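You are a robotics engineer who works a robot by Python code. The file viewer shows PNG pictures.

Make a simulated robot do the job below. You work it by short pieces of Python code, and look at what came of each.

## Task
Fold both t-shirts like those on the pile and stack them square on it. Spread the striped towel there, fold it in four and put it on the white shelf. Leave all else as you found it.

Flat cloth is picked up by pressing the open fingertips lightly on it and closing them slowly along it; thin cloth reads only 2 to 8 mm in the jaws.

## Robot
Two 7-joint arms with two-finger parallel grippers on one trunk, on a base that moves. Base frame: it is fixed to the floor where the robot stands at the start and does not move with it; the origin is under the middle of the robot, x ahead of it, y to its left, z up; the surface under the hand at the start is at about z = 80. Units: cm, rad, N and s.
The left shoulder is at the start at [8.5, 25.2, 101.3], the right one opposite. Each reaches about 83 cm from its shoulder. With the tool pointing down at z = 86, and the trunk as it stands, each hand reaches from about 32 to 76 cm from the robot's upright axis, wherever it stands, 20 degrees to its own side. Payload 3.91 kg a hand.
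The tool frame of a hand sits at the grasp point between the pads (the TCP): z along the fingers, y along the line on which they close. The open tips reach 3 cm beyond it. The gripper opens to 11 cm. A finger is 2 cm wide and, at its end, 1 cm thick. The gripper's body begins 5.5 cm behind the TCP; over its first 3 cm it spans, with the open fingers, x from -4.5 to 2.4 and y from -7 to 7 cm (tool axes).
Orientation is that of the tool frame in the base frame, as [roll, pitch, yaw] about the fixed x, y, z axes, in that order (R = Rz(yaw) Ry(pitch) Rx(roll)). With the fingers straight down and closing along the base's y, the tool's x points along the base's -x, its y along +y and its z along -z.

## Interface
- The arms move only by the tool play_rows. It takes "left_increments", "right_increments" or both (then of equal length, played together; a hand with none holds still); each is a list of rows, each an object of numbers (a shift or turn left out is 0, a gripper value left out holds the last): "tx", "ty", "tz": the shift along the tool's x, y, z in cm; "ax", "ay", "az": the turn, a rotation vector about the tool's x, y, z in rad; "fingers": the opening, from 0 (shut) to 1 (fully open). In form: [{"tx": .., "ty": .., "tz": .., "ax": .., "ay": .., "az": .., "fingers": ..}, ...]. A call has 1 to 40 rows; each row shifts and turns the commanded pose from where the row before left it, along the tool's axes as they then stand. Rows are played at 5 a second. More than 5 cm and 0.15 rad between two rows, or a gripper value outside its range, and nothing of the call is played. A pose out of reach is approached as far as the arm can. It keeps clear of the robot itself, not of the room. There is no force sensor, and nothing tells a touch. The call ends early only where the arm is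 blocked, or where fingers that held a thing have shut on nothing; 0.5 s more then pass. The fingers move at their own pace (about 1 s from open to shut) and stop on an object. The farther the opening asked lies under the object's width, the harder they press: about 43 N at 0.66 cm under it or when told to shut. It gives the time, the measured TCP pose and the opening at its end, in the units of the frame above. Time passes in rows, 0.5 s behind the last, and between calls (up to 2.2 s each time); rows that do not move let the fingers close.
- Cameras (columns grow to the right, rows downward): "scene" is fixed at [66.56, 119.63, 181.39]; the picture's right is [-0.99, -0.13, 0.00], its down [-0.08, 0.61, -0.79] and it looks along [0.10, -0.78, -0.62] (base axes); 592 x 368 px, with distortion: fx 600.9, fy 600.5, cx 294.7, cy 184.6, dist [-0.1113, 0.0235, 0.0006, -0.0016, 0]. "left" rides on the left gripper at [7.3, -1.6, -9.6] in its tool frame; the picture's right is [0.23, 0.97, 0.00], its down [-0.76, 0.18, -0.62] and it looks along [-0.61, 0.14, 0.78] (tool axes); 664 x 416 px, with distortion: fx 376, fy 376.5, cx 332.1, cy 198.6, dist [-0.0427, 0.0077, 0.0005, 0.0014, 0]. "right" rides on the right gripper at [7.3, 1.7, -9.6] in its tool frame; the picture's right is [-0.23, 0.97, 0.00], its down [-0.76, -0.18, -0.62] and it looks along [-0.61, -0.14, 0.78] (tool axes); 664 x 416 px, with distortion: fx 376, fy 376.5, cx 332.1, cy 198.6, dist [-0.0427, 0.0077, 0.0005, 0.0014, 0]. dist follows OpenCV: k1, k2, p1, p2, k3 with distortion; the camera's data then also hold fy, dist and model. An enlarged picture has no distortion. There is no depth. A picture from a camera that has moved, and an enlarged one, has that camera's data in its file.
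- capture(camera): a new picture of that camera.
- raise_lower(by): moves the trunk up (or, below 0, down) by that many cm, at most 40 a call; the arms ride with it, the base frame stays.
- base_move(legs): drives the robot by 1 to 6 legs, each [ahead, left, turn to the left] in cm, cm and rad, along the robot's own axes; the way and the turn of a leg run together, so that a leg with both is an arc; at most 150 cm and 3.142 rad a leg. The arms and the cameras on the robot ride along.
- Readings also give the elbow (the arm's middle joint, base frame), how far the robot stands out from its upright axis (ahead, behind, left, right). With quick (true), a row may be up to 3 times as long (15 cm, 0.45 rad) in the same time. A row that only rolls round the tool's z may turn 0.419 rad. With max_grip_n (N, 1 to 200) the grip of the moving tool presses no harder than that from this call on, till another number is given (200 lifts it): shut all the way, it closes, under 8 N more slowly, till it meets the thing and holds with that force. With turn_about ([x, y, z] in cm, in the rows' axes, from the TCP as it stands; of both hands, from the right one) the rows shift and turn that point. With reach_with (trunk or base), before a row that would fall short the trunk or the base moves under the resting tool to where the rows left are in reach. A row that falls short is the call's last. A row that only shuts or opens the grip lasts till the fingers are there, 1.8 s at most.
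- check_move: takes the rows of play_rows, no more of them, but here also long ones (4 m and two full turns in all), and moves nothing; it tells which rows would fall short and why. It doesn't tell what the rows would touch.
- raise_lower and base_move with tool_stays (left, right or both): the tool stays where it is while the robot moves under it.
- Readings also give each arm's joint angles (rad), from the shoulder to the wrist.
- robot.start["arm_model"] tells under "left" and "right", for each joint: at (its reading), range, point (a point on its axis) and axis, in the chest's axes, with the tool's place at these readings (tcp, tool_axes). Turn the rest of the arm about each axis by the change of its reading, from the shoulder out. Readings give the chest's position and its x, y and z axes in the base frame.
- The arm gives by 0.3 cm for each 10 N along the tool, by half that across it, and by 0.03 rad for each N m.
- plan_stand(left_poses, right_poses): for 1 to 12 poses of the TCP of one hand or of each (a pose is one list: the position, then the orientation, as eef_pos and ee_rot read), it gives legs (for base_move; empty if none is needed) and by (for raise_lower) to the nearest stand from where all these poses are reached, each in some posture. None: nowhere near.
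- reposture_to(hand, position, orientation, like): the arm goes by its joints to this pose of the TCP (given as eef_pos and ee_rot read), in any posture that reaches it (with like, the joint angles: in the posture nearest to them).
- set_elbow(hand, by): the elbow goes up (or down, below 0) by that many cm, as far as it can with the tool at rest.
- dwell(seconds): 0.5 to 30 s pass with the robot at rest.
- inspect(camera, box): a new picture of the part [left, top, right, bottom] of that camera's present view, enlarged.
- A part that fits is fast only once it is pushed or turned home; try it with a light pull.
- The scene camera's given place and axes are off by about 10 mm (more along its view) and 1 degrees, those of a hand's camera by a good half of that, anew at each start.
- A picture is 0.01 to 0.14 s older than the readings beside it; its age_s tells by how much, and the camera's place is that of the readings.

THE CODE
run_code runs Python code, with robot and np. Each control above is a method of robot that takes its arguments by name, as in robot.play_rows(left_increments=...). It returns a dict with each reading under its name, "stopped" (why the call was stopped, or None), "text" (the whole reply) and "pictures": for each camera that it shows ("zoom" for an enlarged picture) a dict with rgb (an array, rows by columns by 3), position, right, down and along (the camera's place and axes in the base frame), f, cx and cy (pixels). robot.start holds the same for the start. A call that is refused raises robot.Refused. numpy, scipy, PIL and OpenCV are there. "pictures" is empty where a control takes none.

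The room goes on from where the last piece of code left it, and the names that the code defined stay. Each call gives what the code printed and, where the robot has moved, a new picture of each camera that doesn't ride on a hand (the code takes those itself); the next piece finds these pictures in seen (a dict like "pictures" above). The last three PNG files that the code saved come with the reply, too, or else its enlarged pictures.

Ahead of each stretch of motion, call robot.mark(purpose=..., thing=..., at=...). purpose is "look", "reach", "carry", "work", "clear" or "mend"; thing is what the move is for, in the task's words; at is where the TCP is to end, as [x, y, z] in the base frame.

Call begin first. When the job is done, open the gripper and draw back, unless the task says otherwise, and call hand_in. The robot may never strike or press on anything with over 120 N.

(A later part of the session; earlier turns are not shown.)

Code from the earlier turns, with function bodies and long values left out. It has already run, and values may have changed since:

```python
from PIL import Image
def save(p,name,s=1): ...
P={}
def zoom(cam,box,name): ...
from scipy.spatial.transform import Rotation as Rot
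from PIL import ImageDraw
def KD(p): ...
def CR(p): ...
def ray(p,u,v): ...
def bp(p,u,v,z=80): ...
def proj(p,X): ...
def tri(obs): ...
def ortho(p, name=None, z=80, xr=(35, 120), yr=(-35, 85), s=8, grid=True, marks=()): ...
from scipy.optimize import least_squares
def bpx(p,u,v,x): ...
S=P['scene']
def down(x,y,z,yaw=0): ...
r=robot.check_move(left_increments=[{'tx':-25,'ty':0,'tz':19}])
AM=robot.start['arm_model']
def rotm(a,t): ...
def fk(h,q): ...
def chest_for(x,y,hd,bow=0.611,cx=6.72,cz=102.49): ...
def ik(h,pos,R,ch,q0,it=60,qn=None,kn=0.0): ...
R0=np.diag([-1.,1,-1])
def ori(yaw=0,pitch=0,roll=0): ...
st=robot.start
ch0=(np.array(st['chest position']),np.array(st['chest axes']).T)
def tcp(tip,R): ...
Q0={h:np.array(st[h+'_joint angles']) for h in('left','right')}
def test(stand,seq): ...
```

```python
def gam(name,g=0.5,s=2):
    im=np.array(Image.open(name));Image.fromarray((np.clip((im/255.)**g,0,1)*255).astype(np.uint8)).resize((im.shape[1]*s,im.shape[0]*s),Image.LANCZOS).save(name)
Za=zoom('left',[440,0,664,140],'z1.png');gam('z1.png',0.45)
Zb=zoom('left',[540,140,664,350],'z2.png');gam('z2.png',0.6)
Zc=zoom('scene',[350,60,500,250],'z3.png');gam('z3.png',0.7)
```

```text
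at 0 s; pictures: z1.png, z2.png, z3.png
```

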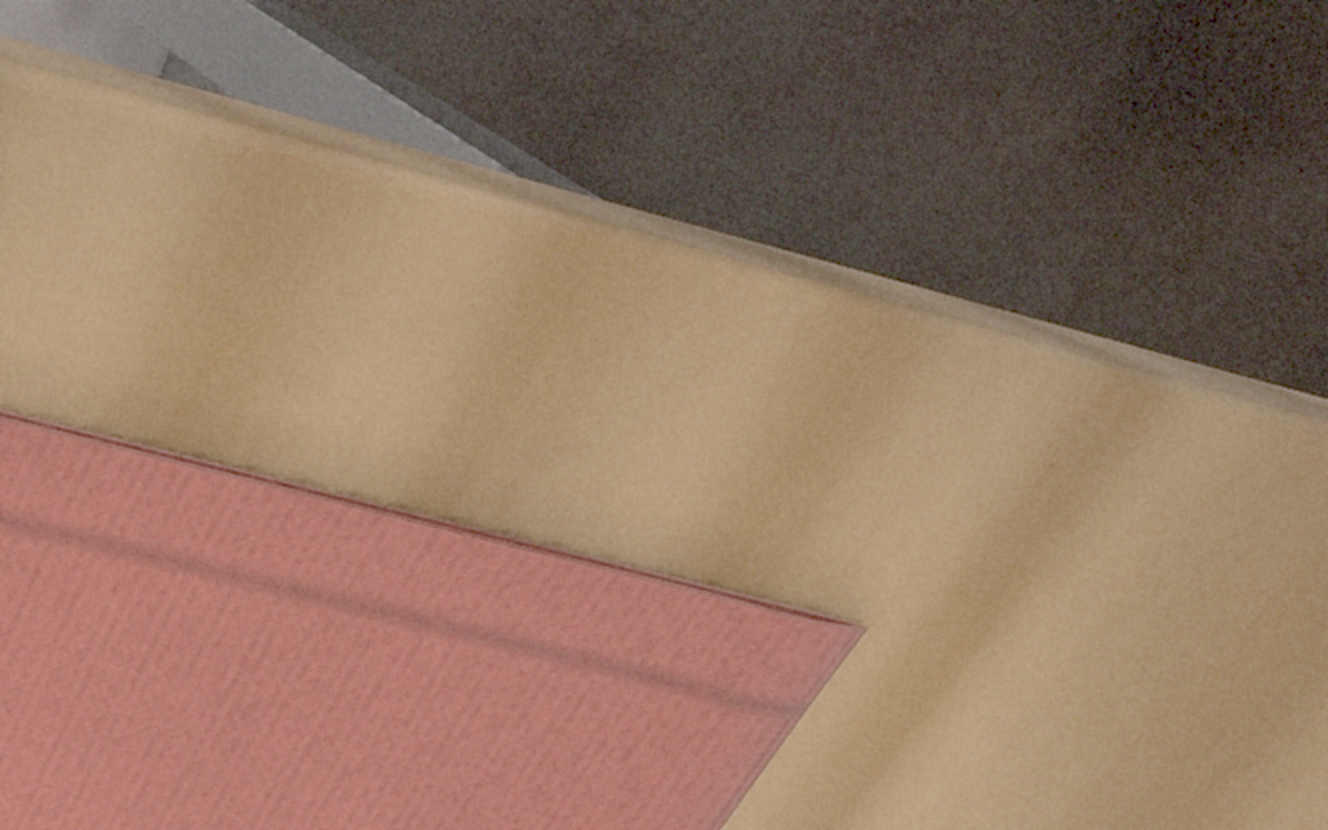

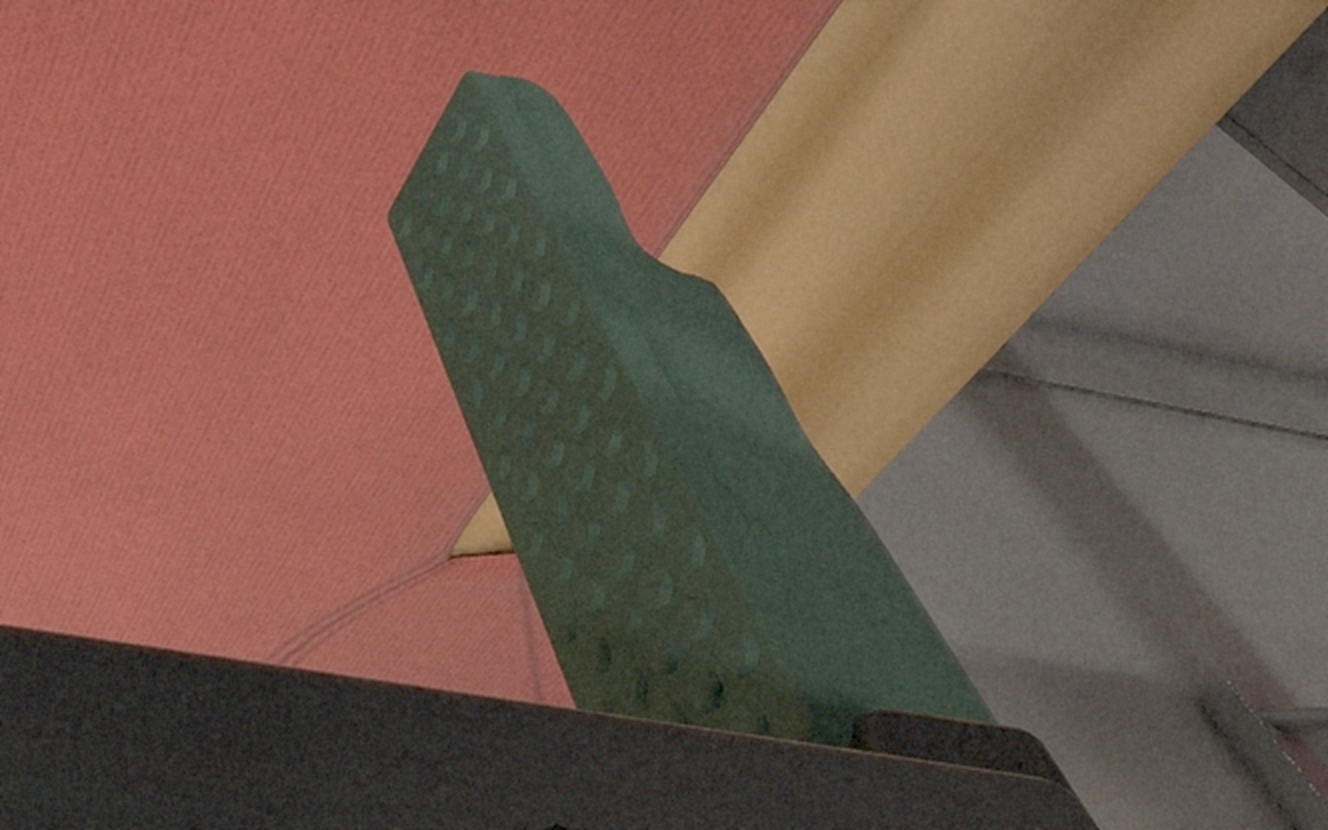

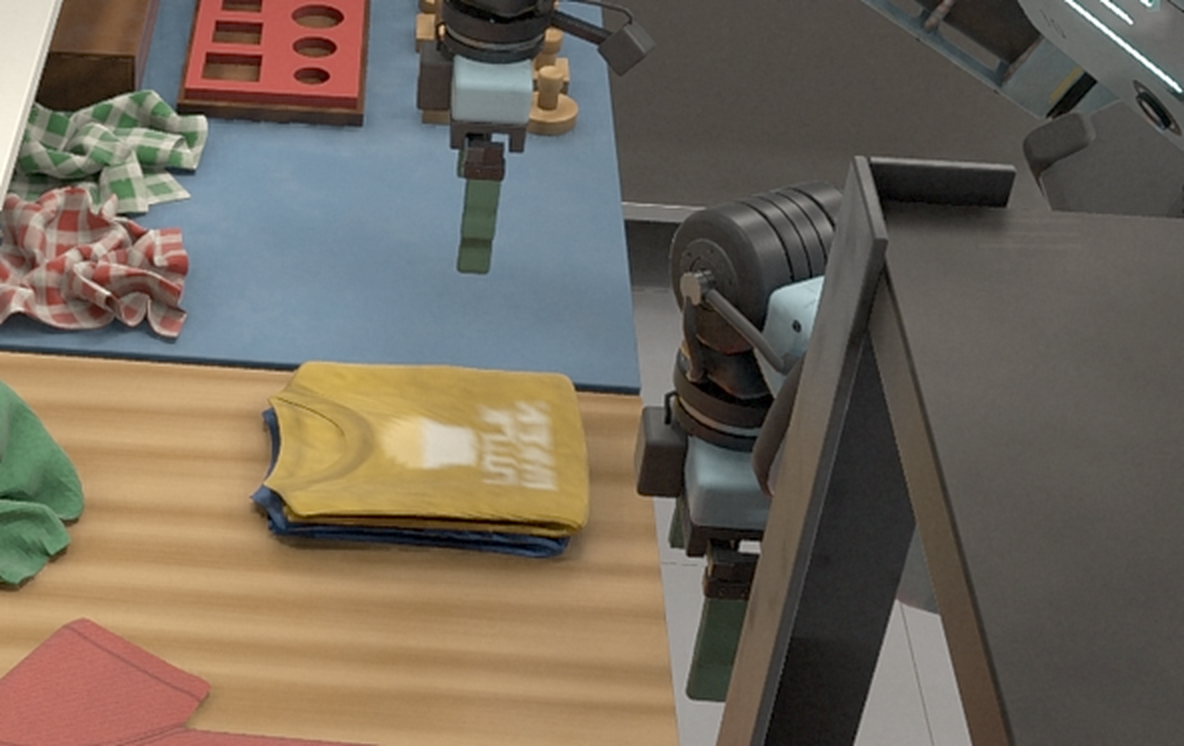

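```python
def pose(r,h): return np.array(r[h+'_eef_pos'],float),Rot.from_euler('xyz',r[h+'_ee_rot']).as_matrix()
tips_px={'left':[((1,5.5,3),(941,316)),((-1,5.5,3),(902,390)),((1,-5.5,3),(349,186)),((-1,-5.5,3),(352,281))],
         'right':[((1,-5.5,3),(359,327)),((-1,-5.5,3),(406,403)),((1,5.5,3),(979,193)),((-1,5.5,3),(977,289))]}
for h in tips_px:
    p,R=pose(st,h)
    for t,uv in tips_px[h]: print(h,t,proj(P[h],p+R@np.array(t))[0]*2+0.5,uv)
Zl=zoom('left',[100,70,220,160],'z1.png');Zr=zoom('right',[450,70,570,160],'z2.png')
for n,Z,h,sg in (('z1.png',Zl,'left',-1),('z2.png',Zr,'right',1)):
    I=Image.open(n);d=ImageDraw.Draw(I);p,R=pose(st,h)
    for t in [(1,5.5*sg,3),(-1,5.5*sg,3),(1,6.5*sg,3),(1,5.5*sg,0),(-1,5.5*sg,0)]:
        u,v=proj(Z,p+R@np.array(t))[0];d.ellipse([u-3,v-3,u+3,v+3],fill=(255,255,0))
    I.save(n)
```

```text
left (1, 5.5, 3) [951.13 309.3 ] (941, 316)
left (-1, 5.5, 3) [908.42 387.83] (902, 390)
left (1, -5.5, 3) [376.43 187.91] (349, 186)
left (-1, -5.5, 3) [376.6  284.39] (352, 281)
right (1, -5.5, 3) [388.59 309.93] (359, 327)
right (-1, -5.5, 3) [430.27 387.7 ] (406, 403)
right (1, 5.5, 3) [961.12 189.41] (979, 193)
right (-1, 5.5, 3) [960.42 285.57] (977, 289)
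at 0 s; pictures: z1.png, z2.png
```

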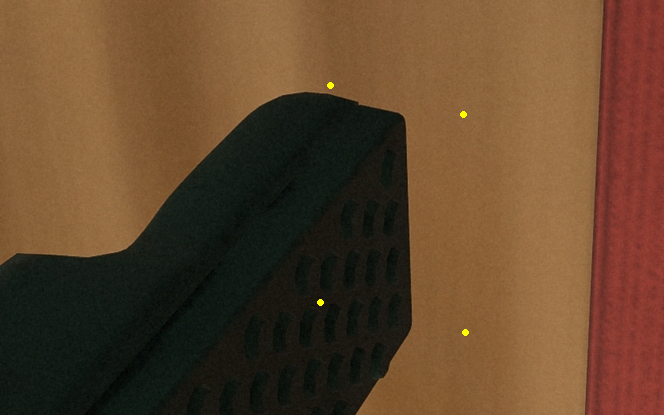

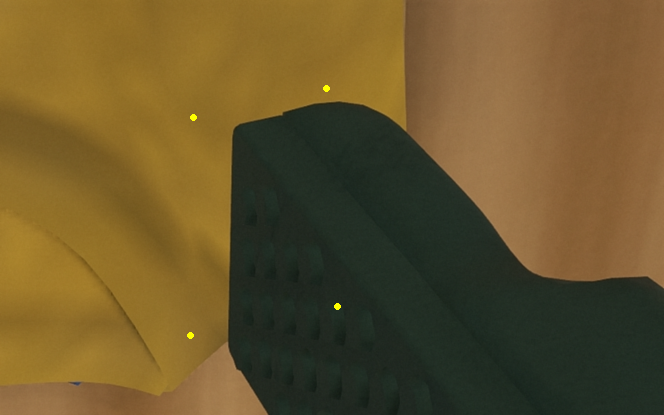

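```python
CAL={}
def fix(p,cam):
    c=CAL.get(cam,np.zeros(6));q=dict(p);M=CR(p)
    q['position']=np.array(p['position'],float)+M.T@c[:3]
    M2=Rot.from_rotvec(c[3:]).as_matrix()@M
    q['right'],q['down'],q['along']=M2
    return q
for h in tips_px:
    p,R=pose(st,h)
    def res(c):
        CAL[h]=c;q=fix(P[h],h);e=[]
        for t,uv in tips_px[h]: e+=list((proj(q,p+R@np.array(t))[0]*2+0.5-np.array(uv))/3)
        return np.r_[e,c[:3]/0.35,c[3:]/0.006]
    s=least_squares(res,np.zeros(6),x_scale=[1,1,1,.01,.01,.01]);CAL[h]=s.x;print(h,s.x[:3],np.degrees(s.x[3:]),s.fun[:8]*3)
L=fix(P['left'],'left');Rr=fix(P['right'],'right')
f2=lambda u,v:((u-.5)/2,(v-.5)/2)
for n,uv in dict(hemR=(447,28),hemL=(1177,211),pitR=(420,481),slR=(361,457),pitL=(931,568),edge=(1100,65),edgeL=(1200,470)).items(): print(n,bp(L,*f2(*uv),80.4))
for n,uv in dict(c1=(620,337),c2=(727,356),c3=(950,310),e=(515,20),e2=(1055,20)).items(): print(n,bp(Rr,*f2(*uv),84))
print('chk',bp(Rr,*f2(567,475),82),bp(Rr,*f2(640,642),80.3),bp(Rr,*f2(683,642),80),bp(Rr,*f2(440,10),80))
```

```text
left [ 0.3  -0.08  0.39] [ 0.02 -0.08  0.21] [ 1.63 -4.12 -2.89  2.1   1.18 -1.08  0.18  3.2 ]
right [ 0.12 -0.33  1.06] [ 0.   -0.05 -0.28] [ 1.28 -4.21  1.44  1.88 -1.19 -2.63 -1.09  4.86]
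hemR [47.03 16.77 80.4 ]
hemL [47.18 49.35 80.4 ]
pitR [72.17 16.56 80.4 ]
slR [71.   13.18 80.4 ]
pitL [72.78 49.33 80.4 ]
edge [42.41 42.33 80.4 ]
edgeL [61.08 61.11 80.4 ]
c1 [ 67.54 -18.51  84.  ]
c2 [ 69.61 -14.25  84.  ]
c3 [69.51 -4.69 84.  ]
e [ 54.65 -18.51  84.  ]
e2 [58.76 -1.17 84.  ]
chk [ 76.67 -24.08  82.  ] [ 95.08 -24.91  80.3 ] [ 96.26 -22.07  80.  ] [ 54.27 -22.    80.  ]
at 0 s; pictures: none, as the robot has not moved
```

```python
import time
def poses_for(stand):
    c,C=chest_for(stand[0],stand[1],np.radians(stand[2]));out={}
    for h in('left','right'):
        out[h]=[]
        for q1,q2 in[(2.18,0.1),(2.18,1.5),(-0.9,0.9)]:
            q=np.array([q1,q2,-1.2,0.55,0,0.2,0]);p,R,_,_=fk(h,q)
            out[h].append(list(C@p+c)+list(Rot.from_matrix(C@R).as_euler('xyz')))
    return out
def probe(stand):
    o=poses_for(stand);r=robot.plan_stand(left_poses=o['left'],right_poses=o['right']);return r['legs'],r['by']
t=time.time()
for s in [(15,0,0),(22.5,0,0),(30,0,0),(22.5,0,45),(22.5,7.5,45),(22.5,7.5,30),(22.5,-15,0),(30,7.5,0),(37.5,7.5,0),(15,30,0),(15,37.5,0),(15,45,0)]:
    print(s,probe(s),round(time.time()-t,1))
```

```text
(15, 0, 0) (None, None) 0.1
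(22.5, 0, 0) (None, None) 0.2
(30, 0, 0) (None, None) 0.3
(22.5, 0, 45) (None, None) 0.4
(22.5, 7.5, 45) (None, None) 0.5
(22.5, 7.5, 30) (None, None) 0.6
(22.5, -15, 0) (None, None) 0.7
(30, 7.5, 0) (None, None) 0.8
(37.5, 7.5, 0) (None, None) 0.9
(15, 30, 0) (None, None) 1.0
(15, 37.5, 0) (None, None) 1.1
(15, 45, 0) (None, None) 1.2
at 0 s; pictures: scene
```

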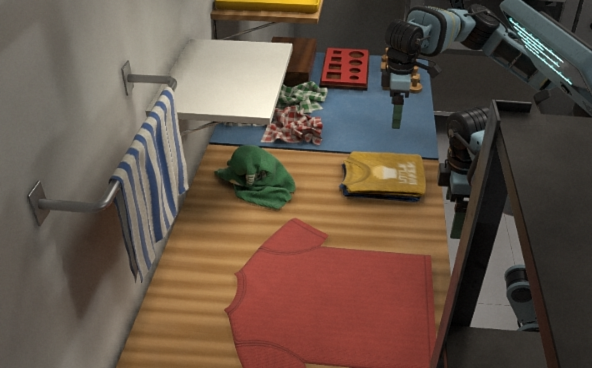

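```python
def poses_for(stand,q4=0.9,qs=((2.18,0.1),(2.18,1.2))):
    c,C=chest_for(stand[0],stand[1],np.radians(stand[2]));out={}
    for h in('left','right'):
        out[h]=[]
        for q1,q2 in qs:
            q=np.array([q1,q2+q4/2,-1.57,q4,1.57 if h=='left' else -1.57,-0.8 if h=='left' else 0.8,0]);p,R,_,_=fk(h,q)
            out[h].append([float(v) for v in list(C@p+c)+list(Rot.from_matrix(C@R).as_euler('xyz'))])
    return out
def probe(stand,**k):
    o=poses_for(stand,**k);r=robot.plan_stand(left_poses=o['left'],right_poses=o['right']);return r['legs'],r['by']
print(np.array(poses_for((0,0,0))['left']))
for q4 in (0.6,0.9):
  for s in [(0,0,0),(15,0,0),(22.5,0,0),(30,0,0),(22.5,0,45),(22.5,7.5,45),(22.5,7.5,30),(22.5,-15,0),(30,7.5,0),(37.5,7.5,0),(15,30,0),(15,37.5,0),(15,45,0)]:
    print(q4,s,probe(s,q4=q4))
```

```text
[[80.59 27.77 87.62 -3.14  0.77  2.79]
 [38.82 90.76 87.69  3.14  0.77 -2.39]]
0.6 (0, 0, 0) ([[15.0, 0.0, 0.0]], 0.0)
0.6 (15, 0, 0) (None, None)
0.6 (22.5, 0, 0) (None, None)
0.6 (30, 0, 0) (None, None)
0.6 (22.5, 0, 45) (None, None)
0.6 (22.5, 7.5, 45) (None, None)
0.6 (22.5, 7.5, 30) (None, None)
0.6 (22.5, -15, 0) (None, None)
0.6 (30, 7.5, 0) (None, None)
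0.6 (37.5, 7.5, 0) (None, None)
0.6 (15, 30, 0) ([[30.0, 30.0, 0.0]], 0.0)
0.6 (15, 37.5, 0) (None, None)
0.6 (15, 45, 0) (None, None)
0.9 (0, 0, 0) ([[15.0, 0.0, 0.0]], 0.0)
0.9 (15, 0, 0) ([[15.0, 0.0, 0.0]], -10.0)
0.9 (22.5, 0, 0) (None, None)
0.9 (30, 0, 0) (None, None)
0.9 (22.5, 0, 45) ([[30.0, 7.5, 0.0], [0.0, 0.0, 0.524]], 10.0)
0.9 (22.5, 7.5, 45) ([[30.0, 15.0, 0.0], [0.0, 0.0, 0.524]], 10.0)
0.9 (22.5, 7.5, 30) ([[30.0, 15.0, 0.0], [0.0, 0.0, 0.262]], 0.0)
0.9 (22.5, -15, 0) (None, None)
0.9 (30, 7.5, 0) ([[30.0, 7.5, 0.0]], 0.0)
0.9 (37.5, 7.5, 0) (None, None)
0.9 (15, 30, 0) ([[30.0, 30.0, 0.0]], 0.0)
0.9 (15, 37.5, 0) (None, None)
0.9 (15, 45, 0) (None, None)
at 0 s; pictures: scene
```

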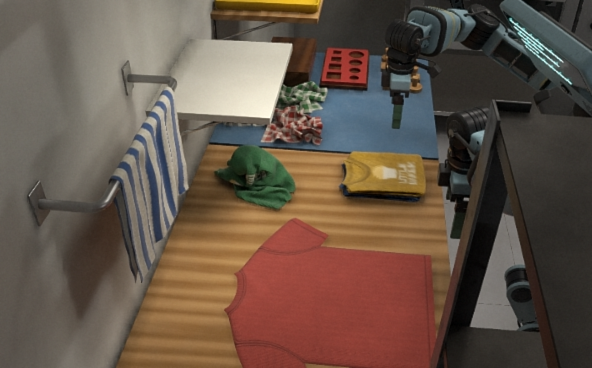

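```python
def swivel_scan(h,pos,R,ch,qstart=None,step=10):
    c,C=ch;sg=1 if h=='left' else -1
    Sh=c+C@np.array([2,25.2*sg,0]);W=np.array(pos)-19*R[:,2];d=np.linalg.norm(W-Sh)
    if d>64:return []
    n=(W-Sh)/d;a=(33.4**2-30.9**2+d*d)/(2*d);r=np.sqrt(max(33.4**2-a*a,0))
    out=np.cross([0,0,1],n)*sg;out/=np.linalg.norm(out);up=np.cross(n,out)*sg
    rg=np.array(AM[h]['range']);res=[]
    qm,_,_=ik(h,pos,R,ch,Q0[h] if qstart is None else qstart)
    for rng in (range(20,91,step),range(10,-91,-step)):
        q=qm.copy()
        for s in rng:
            E=Sh+a*n+r*(np.cos(np.radians(s))*out+np.sin(np.radians(s))*up)
            def f(q):
                p,Rt,pts,_=fk(h,q)
                return np.r_[C@p+c-pos,30*Rot.from_matrix(C@Rt@R.T).as_rotvec(),0.2*(C@pts[3]+c-E)]
            so=least_squares(f,np.clip(q,rg[:,0]+.051,rg[:,1]-.051),bounds=(rg[:,0]+.05,rg[:,1]-.05),max_nfev=30);q=so.x
            if np.linalg.norm(so.fun[:6])<0.3 and np.linalg.norm(so.fun[6:])<0.7: res.append((s,E,q.copy()))
    return sorted(res,key=lambda t:t[0])
def show(stand,tr,h,tip,o):
    ch=chest_for(stand[0],stand[1],np.radians(stand[2]),**tr);R=ori(*o)
    r=swivel_scan(h,tcp(tip,R),R,ch)
    print(stand,tr,h,tip,o,'->',(f'{r[0][0]} {r[0][1]} .. {r[-1][0]} {r[-1][1]}' if r else None))
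for tr in ({},dict(cz=117.5),dict(cz=117.5,bow=0.3)):
    for stand in [(22,8,40),(20,10,15)]:
        show(stand,tr,'left',(49,49,80),(0,0,0));show(stand,tr,'left',(49,49,80),(0,20,15))
```

```text
(22, 8, 40) {} left (49, 49, 80) (0, 0, 0) -> -30 [23.83 61.54 89.2 ] .. 50 [ 25.62  56.22 120.87]
(22, 8, 40) {} left (49, 49, 80) (0, 20, 15) -> -30 [20.16 61.55 86.56] .. 50 [ 23.81  56.25 121.97]
(20, 10, 15) {} left (49, 49, 80) (0, 0, 0) -> -30 [27.83 66.29 87.59] .. 20 [ 26.49  67.97 111.4 ]
(20, 10, 15) {} left (49, 49, 80) (0, 20, 15) -> None
(22, 8, 40) {'cz': 117.5} left (49, 49, 80) (0, 0, 0) -> -50 [20.33 53.15 91.24] .. 50 [ 31.61  58.15 125.85]
(22, 8, 40) {'cz': 117.5} left (49, 49, 80) (0, 20, 15) -> -90 [17.08 34.5  83.36] .. 50 [ 31.61  58.35 125.29]
(20, 10, 15) {'cz': 117.5} left (49, 49, 80) (0, 0, 0) -> -40 [21.67 59.62 92.24] .. 30 [ 32.78  67.68 120.51]
(20, 10, 15) {'cz': 117.5} left (49, 49, 80) (0, 20, 15) -> -90 [16.98 34.87 83.31] .. 30 [ 33.63  67.61 117.83]
(22, 8, 40) {'cz': 117.5, 'bow': 0.3} left (49, 49, 80) (0, 0, 0) -> -50 [20.21 53.16 91.57] .. 50 [ 31.97  58.35 126.03]
(22, 8, 40) {'cz': 117.5, 'bow': 0.3} left (49, 49, 80) (0, 20, 15) -> -90 [16.77 34.47 83.83] .. 50 [ 32.04  58.52 125.36]
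(20, 10, 15) {'cz': 117.5, 'bow': 0.3} left (49, 49, 80) (0, 0, 0) -> -40 [21.49 59.5  92.62] .. 30 [ 33.06  67.8  120.64]
(20, 10, 15) {'cz': 117.5, 'bow': 0.3} left (49, 49, 80) (0, 20, 15) -> -90 [16.6  34.7  83.97] .. 30 [ 33.92  67.69 117.85]
at 0 s; pictures: none, as the robot has not moved
```

```python
KEYS=['clock','left_eef_pos','left_ee_rot','left_opening','left_elbow','left_joint angles','right_eef_pos','right_ee_rot','right_opening','right_elbow','right_joint angles','robot x, y, heading','chest position','stands out','trunk travel left (down, up)']
CUR={'r':st}
def rep(r,full=True):
    CUR['r']=r
    if r.get('stopped'):print('STOPPED',r['stopped'])
    for h in('left','right'):
        print(h[0],'tcp',r[h+'_eef_pos'],'open',r[h+'_opening'],'elb',r[h+'_elbow'],('q %s'%r[h+'_joint angles']) if full else '')
    if full:print('t',r['clock'],'base',r['robot x, y, heading'],'chest',r['chest position'],r['chest axes'][0],'out',r['stands out'],r['trunk travel left (down, up)'])
robot.mark(purpose='reach',thing='red t-shirt',at=[46,25,102.6])
r=robot.raise_lower(by=18,tool_stays='both');rep(r);print(r['text'])
```

```text
l tcp [45.88, 24.85, 102.5] open 11.0 elb [27.29, 48.8, 126.41] q [2.279, 0.867, -1.951, 1.93, 1.752, -1.4, 0.997]
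r tcp [57.39, -14.29, 102.04] open 11.0 elb [35.7, -35.89, 125.69] q [2.162, 0.41, -1.902, 1.347, -1.302, 1.388, -2.262]
t 3.4 base [0.18, -0.09, -0.002] chest [2.83, -0.01, 120.03] [0.9368, 0.0, -0.3499] out [63.0, 28.0, 56.0, 44.0] [-45.3, 6.1]
clock: 3.4
left_eef_pos: [45.88, 24.85, 102.5]
left_ee_rot: [3.14, -0.009, 3.136]
left_opening: 11.0
left_joint angles: [2.279, 0.867, -1.951, 1.93, 1.752, -1.4, 0.997]
left_elbow: [27.29, 48.8, 126.41]
right_eef_pos: [57.39, -14.29, 102.04]
right_ee_rot: [3.136, 0.0, 3.138]
right_opening: 11.0
right_joint angles: [2.162, 0.41, -1.902, 1.347, -1.302, 1.388, -2.262]
right_elbow: [35.7, -35.89, 125.69]
trunk travel left (down, up): [-45.3, 6.1]
robot x, y, heading: [0.18, -0.09, -0.002]
stands out: [63.0, 28.0, 56.0, 44.0]
chest position: [2.83, -0.01, 120.03]
chest axes: [[0.9368, 0.0, -0.3499], [0.0, 1.0, 0.0], [0.3499, 0.0, 0.9368]]
at 3 s; pictures: scene
```

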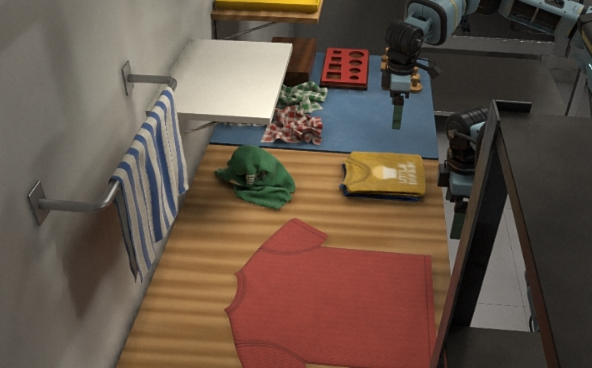

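```python
from scipy.spatial.transform import Slerp
from scipy.interpolate import PchipInterpolator
TR=dict(cx=2.65,cz=120.03,bow=0.3575)
CMD={}
def sync(hs=('left','right')):
    for h in hs:
        p,R=pose(CUR['r'],h);CMD[h]=[p,R,CMD[h][2] if h in CMD else 1.0]
sync()
def tipof(h): return CMD[h][0]+3*CMD[h][1][:,2]
def mtip(h):
    p,R=pose(CUR['r'],h);return p+3*R[:,2]
def sample(h,wps,n=None,v=4.0,w=0.13,ease=True):
    """wps: (tip, R or None, fingers or None[, t]); smooth path from the commanded pose"""
    T=[tipof(h)];Rs=[CMD[h][1]];F=[CMD[h][2]];ts=[0.]
    for wp in wps:
        tp=T[-1] if wp[0] is None else np.array(wp[0],float);R=Rs[-1] if wp[1] is None else (ori(*wp[1]) if len(np.shape(wp[1]))==1 else wp[1]);f=F[-1] if wp[2] is None else wp[2]
        dt=max(np.linalg.norm(tp-T[-1])/v,np.linalg.norm(Rot.from_matrix(Rs[-1].T@R).as_rotvec())/w,0.5)
        ts.append(wp[3] if len(wp)>3 else ts[-1]+dt);T.append(tp);Rs.append(R);F.append(f)
    ts=np.array(ts);need=int(np.ceil(ts[-1]*(1.25 if ease else 1)))
    if n is None:return need
    s=np.arange(1,n+1)/n
    if ease:s=0.6*s+0.4*(3*s*s-2*s**3)
    t=np.clip(s*ts[-1],0,ts[-1]);Pp=PchipInterpolator(ts,np.array(T))(t);RR=Slerp(ts,Rot.from_matrix(np.array(Rs)))(t).as_matrix();FF=np.interp(t,ts,F)
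    return [(Pp[i]-3*RR[i][:,2],RR[i],float(FF[i])) for i in range(n)]
def torows(h,seq):
    p,R,f=CMD[h];rows=[]
    for p2,R2,f2_ in seq:
        d=R.T@(p2-p);a=Rot.from_matrix(R.T@R2).as_rotvec()
        row=dict(tx=d[0],ty=d[1],tz=d[2],ax=a[0],ay=a[1],az=a[2])
        if abs(f2_-f)>1e-6:row['fingers']=min(1,max(0,f2_))
        rows.append({k:round(float(x),5) for k,x in row.items()});p,R,f=p2,R2,f2_
    return rows
def play(seqs,check=False,full=False,**kw):
    n=len(next(iter(seqs.values())))
    for i in range(0,n,40):
        args={h+'_increments':torows(h,s[i:i+40]) for h,s in seqs.items()}
        if check:
            t=robot.check_move(**args)['text'];print('check:',t);return t
        r=robot.play_rows(**args,**kw)
        for h,s in seqs.items():CMD[h]=list(s[i:i+40][-1])
        rep(r,full)
        for h in seqs:
            e=pose(r,h)[0]-CMD[h][0]
            if np.linalg.norm(e)>0.12:print('  dev',h,e)
        if r.get('stopped'):print(r['text']);return r
    return r
def go(left=None,right=None,n=None,v=4.0,w=0.13,ease=True,check=False,full=False,**kw):
    W={h:x for h,x in(('left',left),('right',right)) if x}
    if n is None:n=max(sample(h,x,None,v,w,ease) for h,x in W.items())
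    while True:
        seqs={h:sample(h,x,n,v,w,ease) for h,x in W.items()}
        k=3 if kw.get('quick') else 1
        ok=all(np.linalg.norm([r['tx'],r['ty'],r['tz']])<4.95*k and (np.linalg.norm([r['ax'],r['ay'],r['az']])<0.148*k) for h in seqs for r in torows(h,seqs[h]))
        if ok:break
        n+=1
    if not check:
        t=robot.check_move(**{h+'_increments':torows(h,s[:40]) for h,s in seqs.items()})['text']
        if 'every row is in reach' not in t or 'fall short' in t:
            print('NOT PLAYED:',t);raise RuntimeError('reach')
    return play(seqs,check,full,**kw)
def cap(c,name=None,s=2):
    r=robot.capture(camera=c);p=fix(r['pictures'][c],c)
    if name:save(p,name,s)
    return p
def zm(c,box,name=None,s=2):
    p=fix(robot.inspect(camera=c,box=box)['pictures']['zoom'],c)
    if name:save(p,name,s)
    return p
robot.mark(purpose='reach',thing='red t-shirt, right hem corner',at=[48,19,90])
go(left=[((48.5,19,87),(0,15,0),0.42)],full=True)
r=robot.set_elbow(hand='left',by=-22);rep(r)
pl=cap('left','left.png')
```

```text
l tcp [47.72, 18.99, 90.02] open 4.64 elb [31.6, 44.82, 120.98] q [2.033, 0.707, -2.058, 1.977, 1.197, -1.094, 1.391]
r tcp [57.36, -14.27, 102.17] open 11.0 elb [35.58, -35.9, 125.8] q [2.159, 0.41, -1.904, 1.346, -1.302, 1.388, -2.262]
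t 5.0 base [0.17, -0.09, -0.002] chest [2.75, 0.01, 120.15] [0.938, 0.0, -0.3466] out [62.0, 28.0, 53.0, 44.0] [-45.3, 6.1]
  dev left [-0.   -0.01  0.12]
l tcp [47.75, 19.02, 90.04] open 4.64 elb [24.7, 42.01, 98.9] q [1.051, 0.595, -0.824, 1.976, 0.731, -1.791, 0.923]
r tcp [57.37, -14.27, 102.19] open 11.0 elb [35.6, -35.8, 125.9] q [2.154, 0.408, -1.904, 1.344, -1.304, 1.386, -2.264]
t 7.4 base [0.17, -0.09, -0.002] chest [2.67, -0.0, 120.28] [0.939, 0.0, -0.3439] out [62.0, 28.0, 50.0, 44.0] [-45.3, 6.1]
at 7 s; pictures: scene, left.png
```

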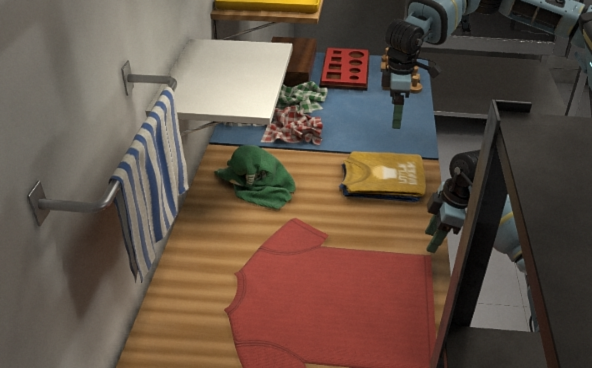

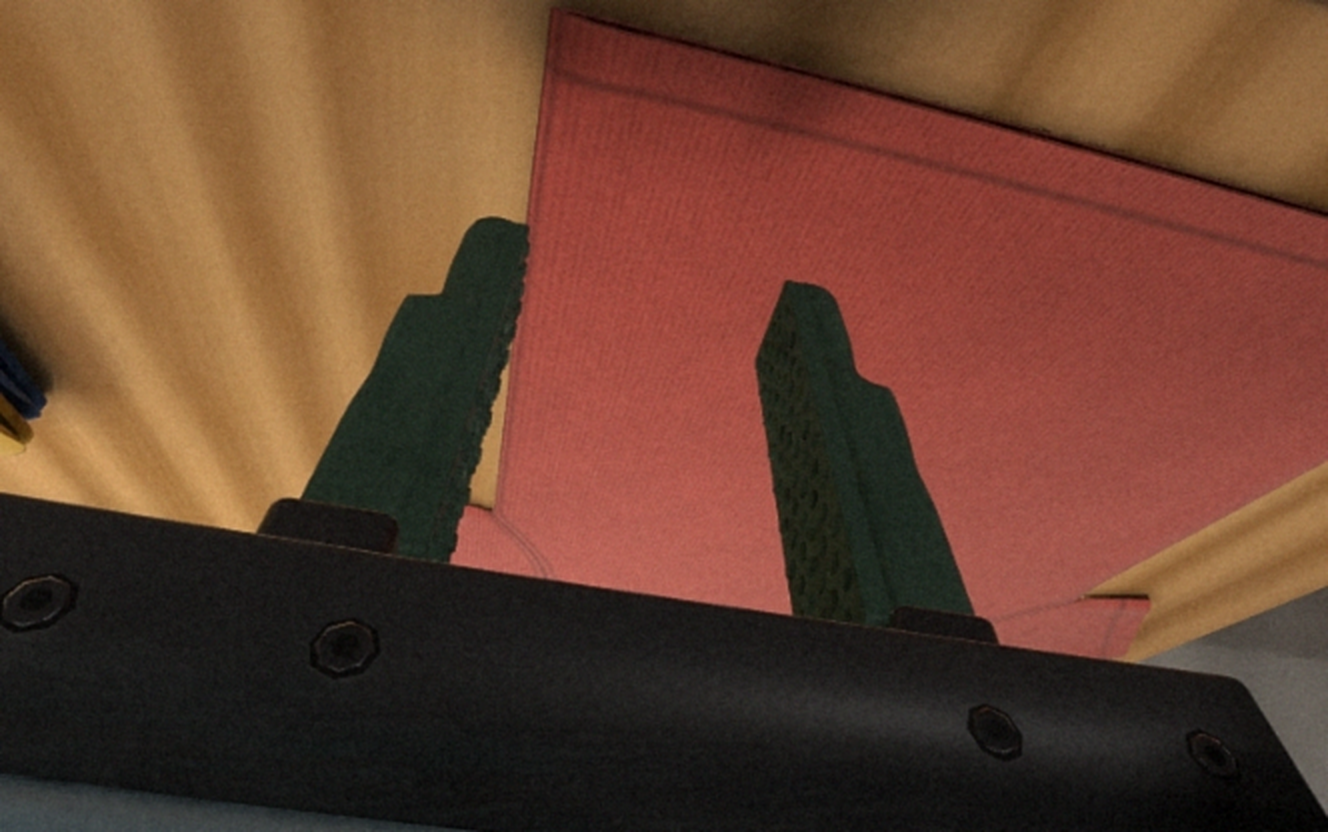

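```python
rawL1=robot.capture(camera='left')['pictures']['left'];r1=CUR['r']
zs=robot.inspect(camera='scene',box=[400,195,480,265])['pictures']['zoom'];save(zs,'z1.png',2)
zs2=robot.inspect(camera='scene',box=[215,205,345,290])['pictures']['zoom'];save(zs2,'z2.png',2)
zs3=robot.inspect(camera='scene',box=[360,85,440,140])['pictures']['zoom'];save(zs3,'z3.png',2)
Lf=fix(rawL1,'left')
for n,a,b in [('hemR',(447,28),(553,9)),('pitR',(420,481),(495,508)),('pitL',(931,568),(1086,597))]:
    print(n,tri([(L,*f2(*a)),(Lf,*f2(*b))]),bp(Lf,*f2(*b),80.4))
p,R=pose(r1,'left')
for t in [(1,2.32,3),(-1,2.32,3),(1,-2.32,3)]:print(t,proj(Lf,p+R@np.array(t))[0]*2+.5)
```

```text
hemR (array([47.45, 16.23, 79.38]), [0.33682874283143377, 0.33682874283143044]) [47.1  16.03 80.4 ]
pitR (array([73.32, 16.05, 79.45]), [0.3004843453825733, 0.30048434538257573]) [71.65 15.86 80.4 ]
pitL (array([74.65, 50.73, 78.68]), [0.016321749690657257, 0.016321749690667627]) [71.27 47.63 80.4 ]
(1, 2.32, 3) [783.26 277.01]
(-1, 2.32, 3) [750.68 362.47]
(1, -2.32, 3) [532.66 222.94]
at 7 s; pictures: z1.png, z2.png, z3.png
```

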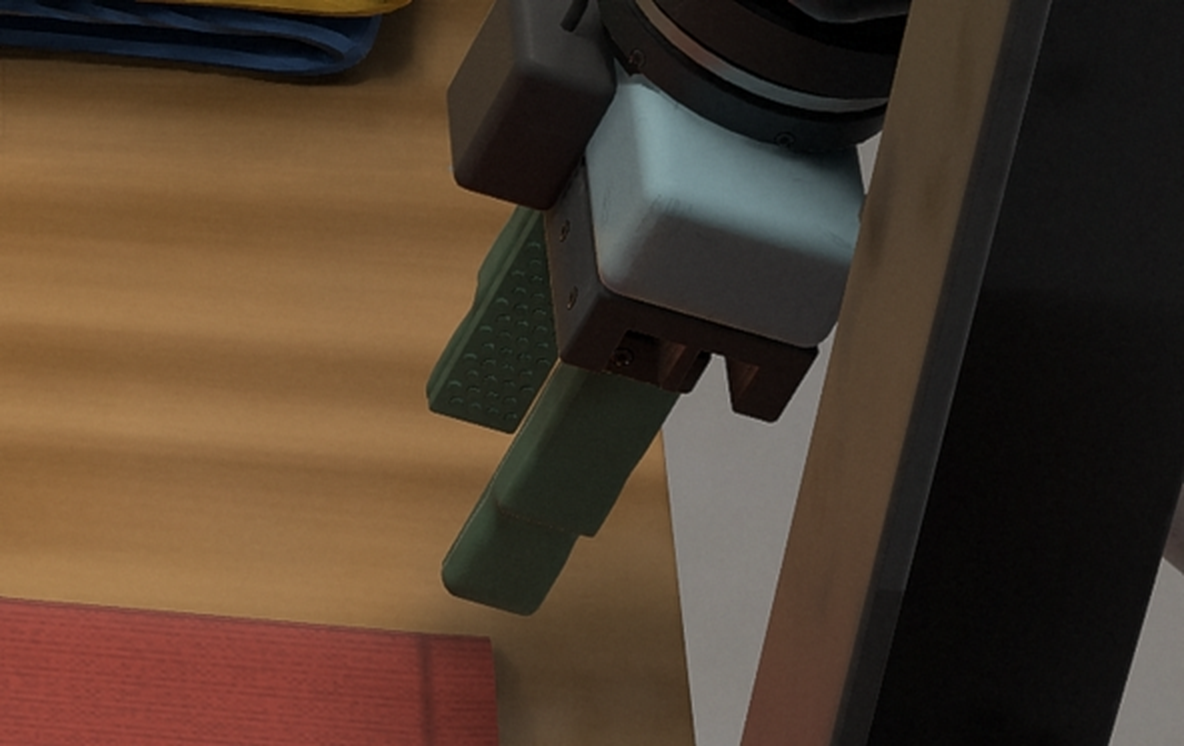

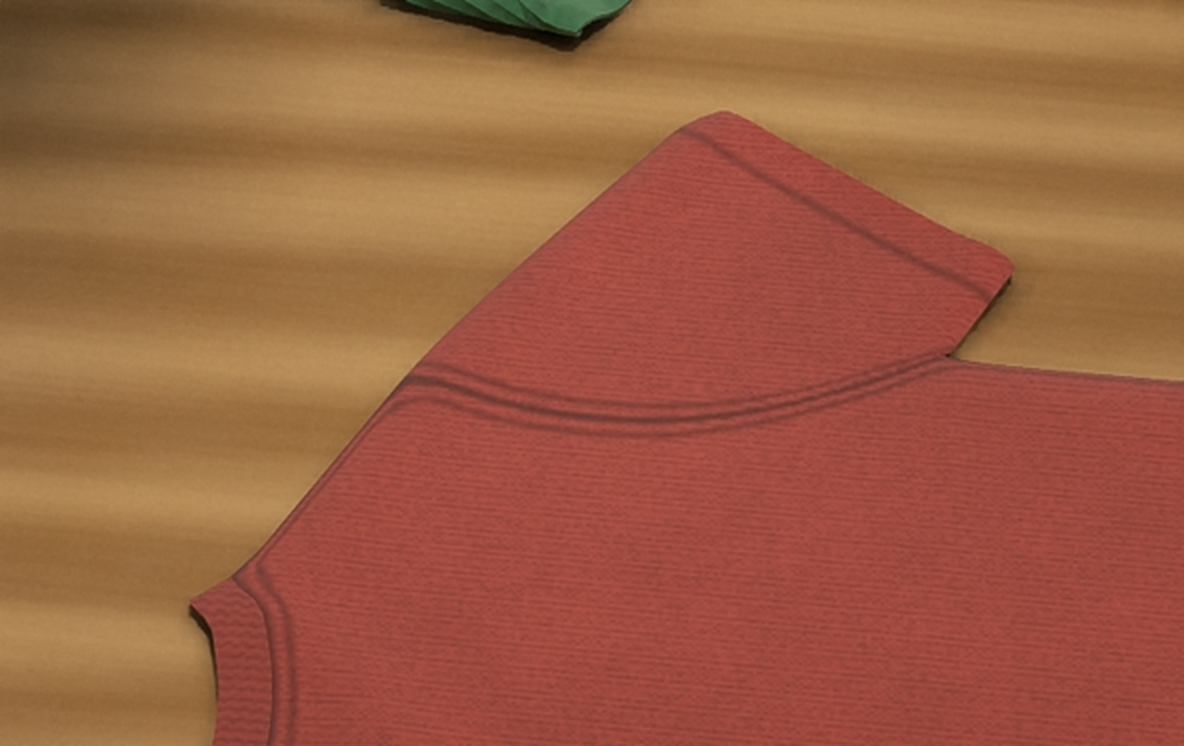

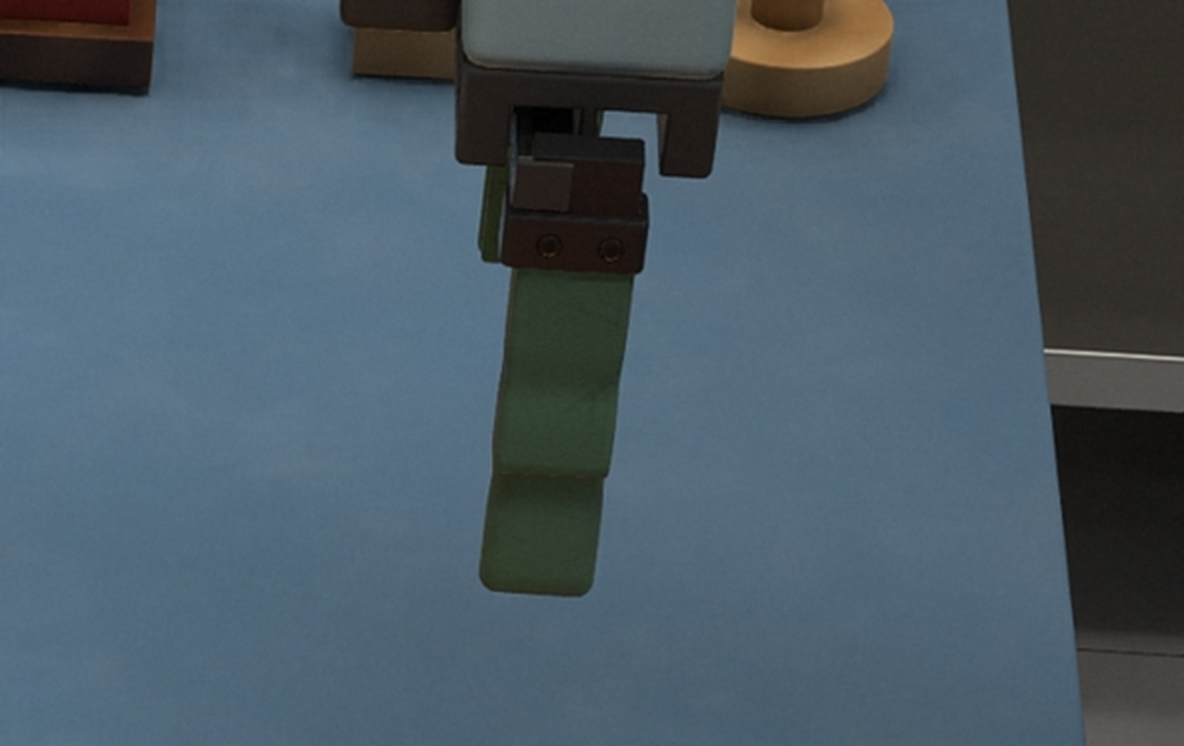

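```python
pL1,RL1=pose(r1,'left');pR1,RR1=pose(r1,'right');pL0,RL0=pose(st,'left');pR0,RR0=pose(st,'right')
OBS=[('left',P['left'],'hemR',(447,28),2),('left',P['left'],'hemL',(1177,211),2),('left',P['left'],'pitR',(420,481),2),('left',P['left'],'pitL',(931,568),2),('left',P['left'],'slR',(361,457),3),
('left',rawL1,'hemR',(553,9),3),('left',rawL1,'pitR',(495,508),3),('left',rawL1,'pitL',(1086,597),3),('left',rawL1,'slL',(1151,597),3),
('scene',zs,'hemR',(492,637),8),('scene',zs2,'pitR',(948,356),6),('scene',zs2,'slR',(1015,268),6),('scene',P['scene'],'pitL',(611,727),2),('scene',zs2,'tipR',(724,108),6),('scene',zs2,'colR',(190,603),6),('scene',P['scene'],'colL',(449,620),2)]
names=sorted({o[2] for o in OBS});init={n:bp(fix(o[1],o[0]),*f2(*o[3]),80.3)[:2] for o in OBS for n in [o[2]]}
def res(x):
    CAL['left']=x[:6];CAL['right']=x[6:12];CAL['scene']=x[12:18];z=x[18];do=x[19];off=x[20:26].reshape(2,3);pts={n:np.r_[x[26+2*i:28+2*i],z] for i,n in enumerate(names)};e=[]
    def add(cam,p,X,uv,s):e.extend((proj(fix(p,cam),X)[0]*2+.5-np.array(uv))/s)
    for cam,p,n,uv,s in OBS:add(cam,p,pts[n],uv,s)
    for h,(p,R) in (('left',(pL0,RL0)),('right',(pR0,RR0))):
        for t,uv in tips_px[h]:add(h,P[h],p+R@(np.array(t)+[0,np.sign(t[1])*do,0]),uv,4)
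    for t,uv in [((1,2.32,3),(786,281)),((-1,2.32,3),(756,362)),((1,-2.32,3),(528,226))]:add('left',rawL1,pL1+RL1@(np.array(t)+[0,np.sign(t[1])*do,0]),uv,4)
    add('scene',zs,pL1+RL1@np.array([0,-2.32,3]),(470,421),12);add('scene',zs,pL1+RL1@np.array([0,3.1,3]),(485,607),12)
    add('scene',zs3,pR1+RR1@np.array([0,6.3,3]),(535,595),14)
    return np.r_[e,x[:3]/.35,x[3:6]/.007,x[6:9]/.35,x[9:12]/.007,x[12:15]/1.,x[15:18]/.015,(z-80.3)/1,do/.2,x[20:26]]
x0=np.r_[np.zeros(18),80.3,0,np.zeros(6),np.concatenate([init[n] for n in names])]
s=least_squares(res,x0,x_scale='jac');res(s.x)
print('cost',s.cost,'z',s.x[18],'do',s.x[19]);print({k:(v[:3],np.degrees(v[3:])) for k,v in CAL.items()})
PT={n:s.x[26+2*i:28+2*i] for i,n in enumerate(names)};print(PT);print(s.fun[:62].round(1))
```

```text
cost 21.098192136587823 z 79.68064988345918 do 0.2607474419890541
{'left': (array([ 0.6 ,  0.01, -0.33]), array([0.05, 0.92, 0.42])), 'right': (array([ 0.12, -0.24,  0.44]), array([-0.06, -0.03, -0.24])), 'scene': (array([-0.03, -0.17, -0.41]), array([ 0.58, -0.19, -0.35]))}
{'colL': array([92.56, 38.01]), 'colR': array([92.59, 27.29]), 'hemL': array([47.34, 49.78]), 'hemR': array([47.15, 15.9 ]), 'pitL': array([73.64, 49.48]), 'pitR': array([73.62, 15.51]), 'slL': array([71.74, 52.17]), 'slR': array([72.15, 12.02]), 'tipR': array([81.08,  6.17])}
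[-2.3  0.7 -0.   0.  -1.   0.4 -0.4 -1.1 -0.3 -0.6  1.8 -0.5  1.6 -0.5
  0.5  1.8 -0.  -0.   0.1  0.6  0.2 -0.6 -0.5  0.5 -0.4 -0.  -0.  -0.
 -0.  -0.  -0.  -0.   0.  -0.4 -0.5  0.2  0.6  0.5  0.6  0.2  0.4 -0.7
 -0.  -0.  -0.2 -0.1 -0.1  0.6  0.6 -0.   0.4  0.  -1.2 -0.5  0.6 -0.1
  0.5 -1.  -0.3  0.3  1.7  0. ]
at 7 s; pictures: none, as the robot has not moved
```

```python
Zp=zm('scene',[335,142,435,205],'z1.png');Rr=cap('right');Zr=zm('right',[230,0,570,213],'z2.png')
```

```text
at 7 s; pictures: z1.png, z2.png
```

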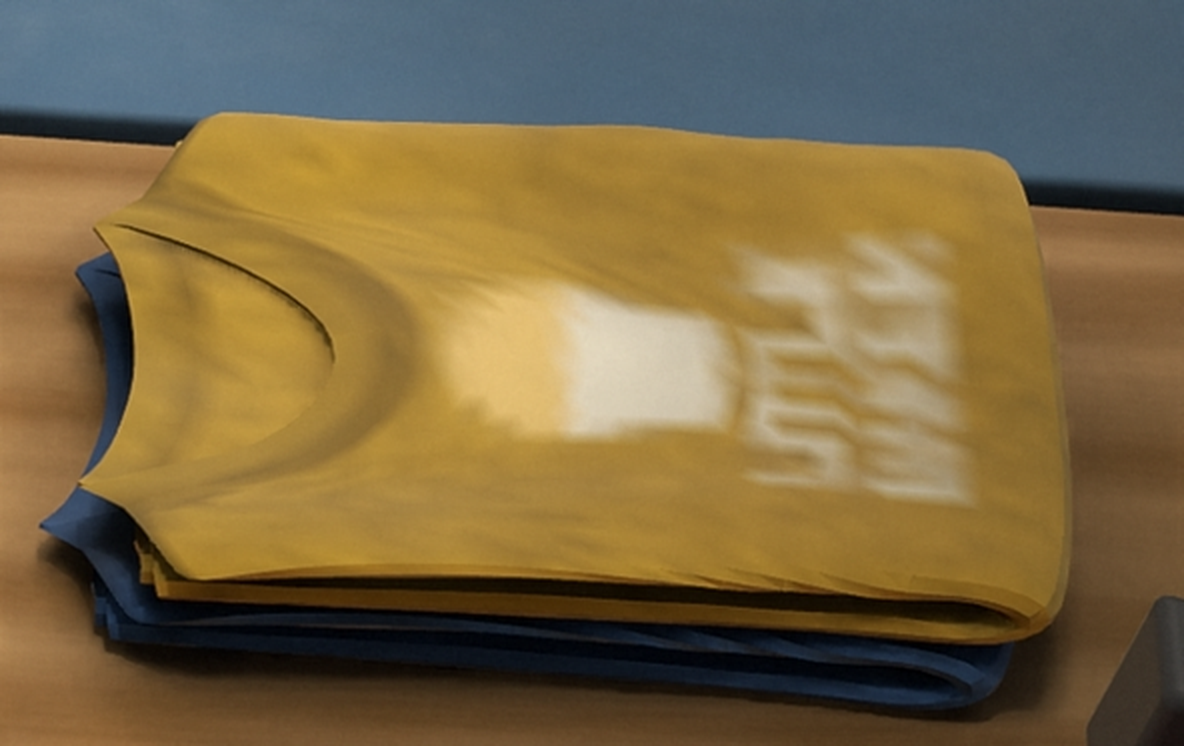

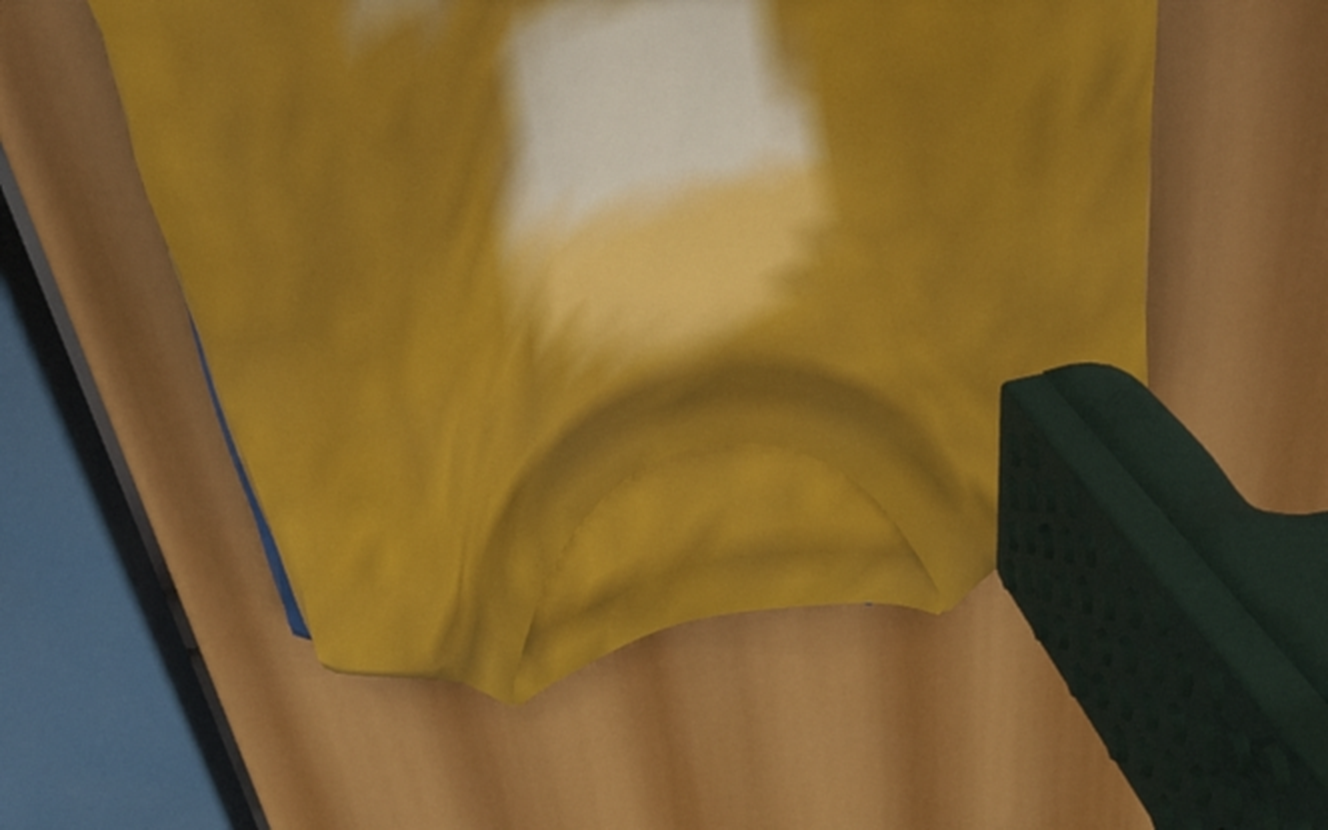

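```python
for n,a,b in [('colR',(94,229),(515,703)),('colL',(80,484),(943,613)),('cornR',(215,114),(322,665)),('neck',(335,358),(745,447))]:
    print(n,tri([(Zp,*f2(*a)),(Zr,*f2(*b))]))
for n,a in dict(fl=(185,579),nl=(1050,615),nr=(1000,155),fr=(215,114)).items():print(n,bp(Zp,*f2(*a),83.3))
print('blue',bp(Zp,*f2(110,640),79.7),bp(Zp,*f2(950,708),79.7))
print(bp(Zr,*f2(1155,10),83.3),bp(Zr,*f2(1148,370),83.3),bp(Zr,*f2(92,10),83.3))
def test(stand,seq,q=None):
    ch=chest_for(stand[0],stand[1],np.radians(stand[2]),**TR);q={h:np.array(CUR['r'][h+'_joint angles']) for h in('left','right')}
    print(stand)
    for h,tip,o in seq:
        R=ori(*o) if len(np.shape(o))==1 else o;q[h],e,pts=ik(h,tcp(tip,R),R,ch,q[h])
        print(' ',h,tip,o if len(np.shape(o))==1 else '','err %.1f'%e,'elbow',pts[3].round(0),'wr',pts[5].round(0),'q',q[h])
for stand in [(17,10,22),(20,12,25)]:
    test(stand,[('left',(48.5,18,80),(0,15,0)),('left',(48.5,23,86),(0,15,-15)),('left',(48.5,31,81),(0,15,-25)),('right',(78,11,80),(5,20,0)),('right',(78,23,92),(5,25,-15)),('right',(78,36,81),(5,25,-25))])
```

```text
colR (array([ 70.3 , -14.37,  83.42]), [0.027254282927095714, 0.02725428292709972])
colL (array([70.  , -4.41, 83.63]), [0.02261526948724317, 0.022615269487262835])
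cornR (array([ 67.69, -18.42,  84.1 ]), [0.0287498791290716, 0.02874987912909956])
neck (array([64.44, -8.59, 84.47]), [0.10478347006470036, 0.10478347006470906])
fl [67.51 -1.74 83.3 ]
nl [48.58 -2.8  83.3 ]
nr [ 49.02 -20.17  83.3 ]
fr [ 67.73 -19.59  83.3 ]
blue [69.12 -3.79 79.7 ] [50.28 -3.69 79.7 ]
[58.28 -0.64 83.3 ] [65.2 -0.2 83.3] [ 53.87 -18.8   83.3 ]
(17, 10, 22)
  left (48.5, 18, 80) (0, 15, 0) err 0.0 elbow [29. 44. 92.] wr [ 43.  18. 101.] q [ 0.95  0.14 -1.3   2.    0.41 -1.83  1.06]
  left (48.5, 23, 86) (0, 15, -15) err 0.0 elbow [26. 50. 93.] wr [ 43.  28. 107.] q [ 0.92  0.35 -1.02  2.21  0.7  -1.73  0.99]
  left (48.5, 31, 81) (0, 15, -25) err 0.0 elbow [17. 56. 94.] wr [ 43.  40. 100.] q [ 0.77  0.63 -0.85  2.11  0.93 -1.36  0.71]
  right (78, 11, 80) (5, 20, 0) err 0.0 elbow [ 64. -14. 118.] wr [ 71.  10. 101.] q [ 1.95  0.53 -2.2   1.59 -1.99  0.92 -1.54]
  right (78, 23, 92) (5, 25, -15) err 0.0 elbow [ 62.  -0. 123.] wr [ 68.  27. 111.] q [ 2.1   0.11 -2.11  1.29 -1.73  1.32 -1.68]
  right (78, 36, 81) (5, 25, -25) err 7.1 elbow [ 51.  13. 109.] wr [ 67.  37. 100.] q [ 1.57 -0.38 -1.57  0.29 -2.41  1.38 -2.09]
(20, 12, 25)
  left (48.5, 18, 80) (0, 15, 0) err 0.0 elbow [30. 44. 91.] wr [ 43.  18. 101.] q [ 0.92  0.08 -1.38  2.02  0.37 -1.86  1.1 ]
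  left (48.5, 23, 86) (0, 15, -15) err 0.0 elbow [27. 51. 92.] wr [ 43.  28. 107.] q [ 0.91  0.29 -1.1   2.25  0.65 -1.77  1.03]
  left (48.5, 31, 81) (0, 15, -25) err 0.0 elbow [18. 58. 94.] wr [ 43.  40. 100.] q [ 0.77  0.6  -0.93  2.17  0.87 -1.38  0.75]
  right (78, 11, 80) (5, 20, 0) err 0.0 elbow [ 68. -14. 119.] wr [ 71.  10. 101.] q [ 1.98  0.67 -2.24  1.79 -2.11  0.96 -1.4 ]
  right (78, 23, 92) (5, 25, -15) err 0.0 elbow [ 67.  -0. 125.] wr [ 68.  27. 111.] q [ 2.14  0.25 -2.12  1.55 -1.78  1.35 -1.51]
  right (78, 36, 81) (5, 25, -25) err 1.6 elbow [ 53.  17. 109.] wr [68. 42. 99.] q [ 1.56 -0.38 -1.57  0.3  -2.4   1.46 -2.05]
at 7 s; pictures: none, as the robot has not moved
```

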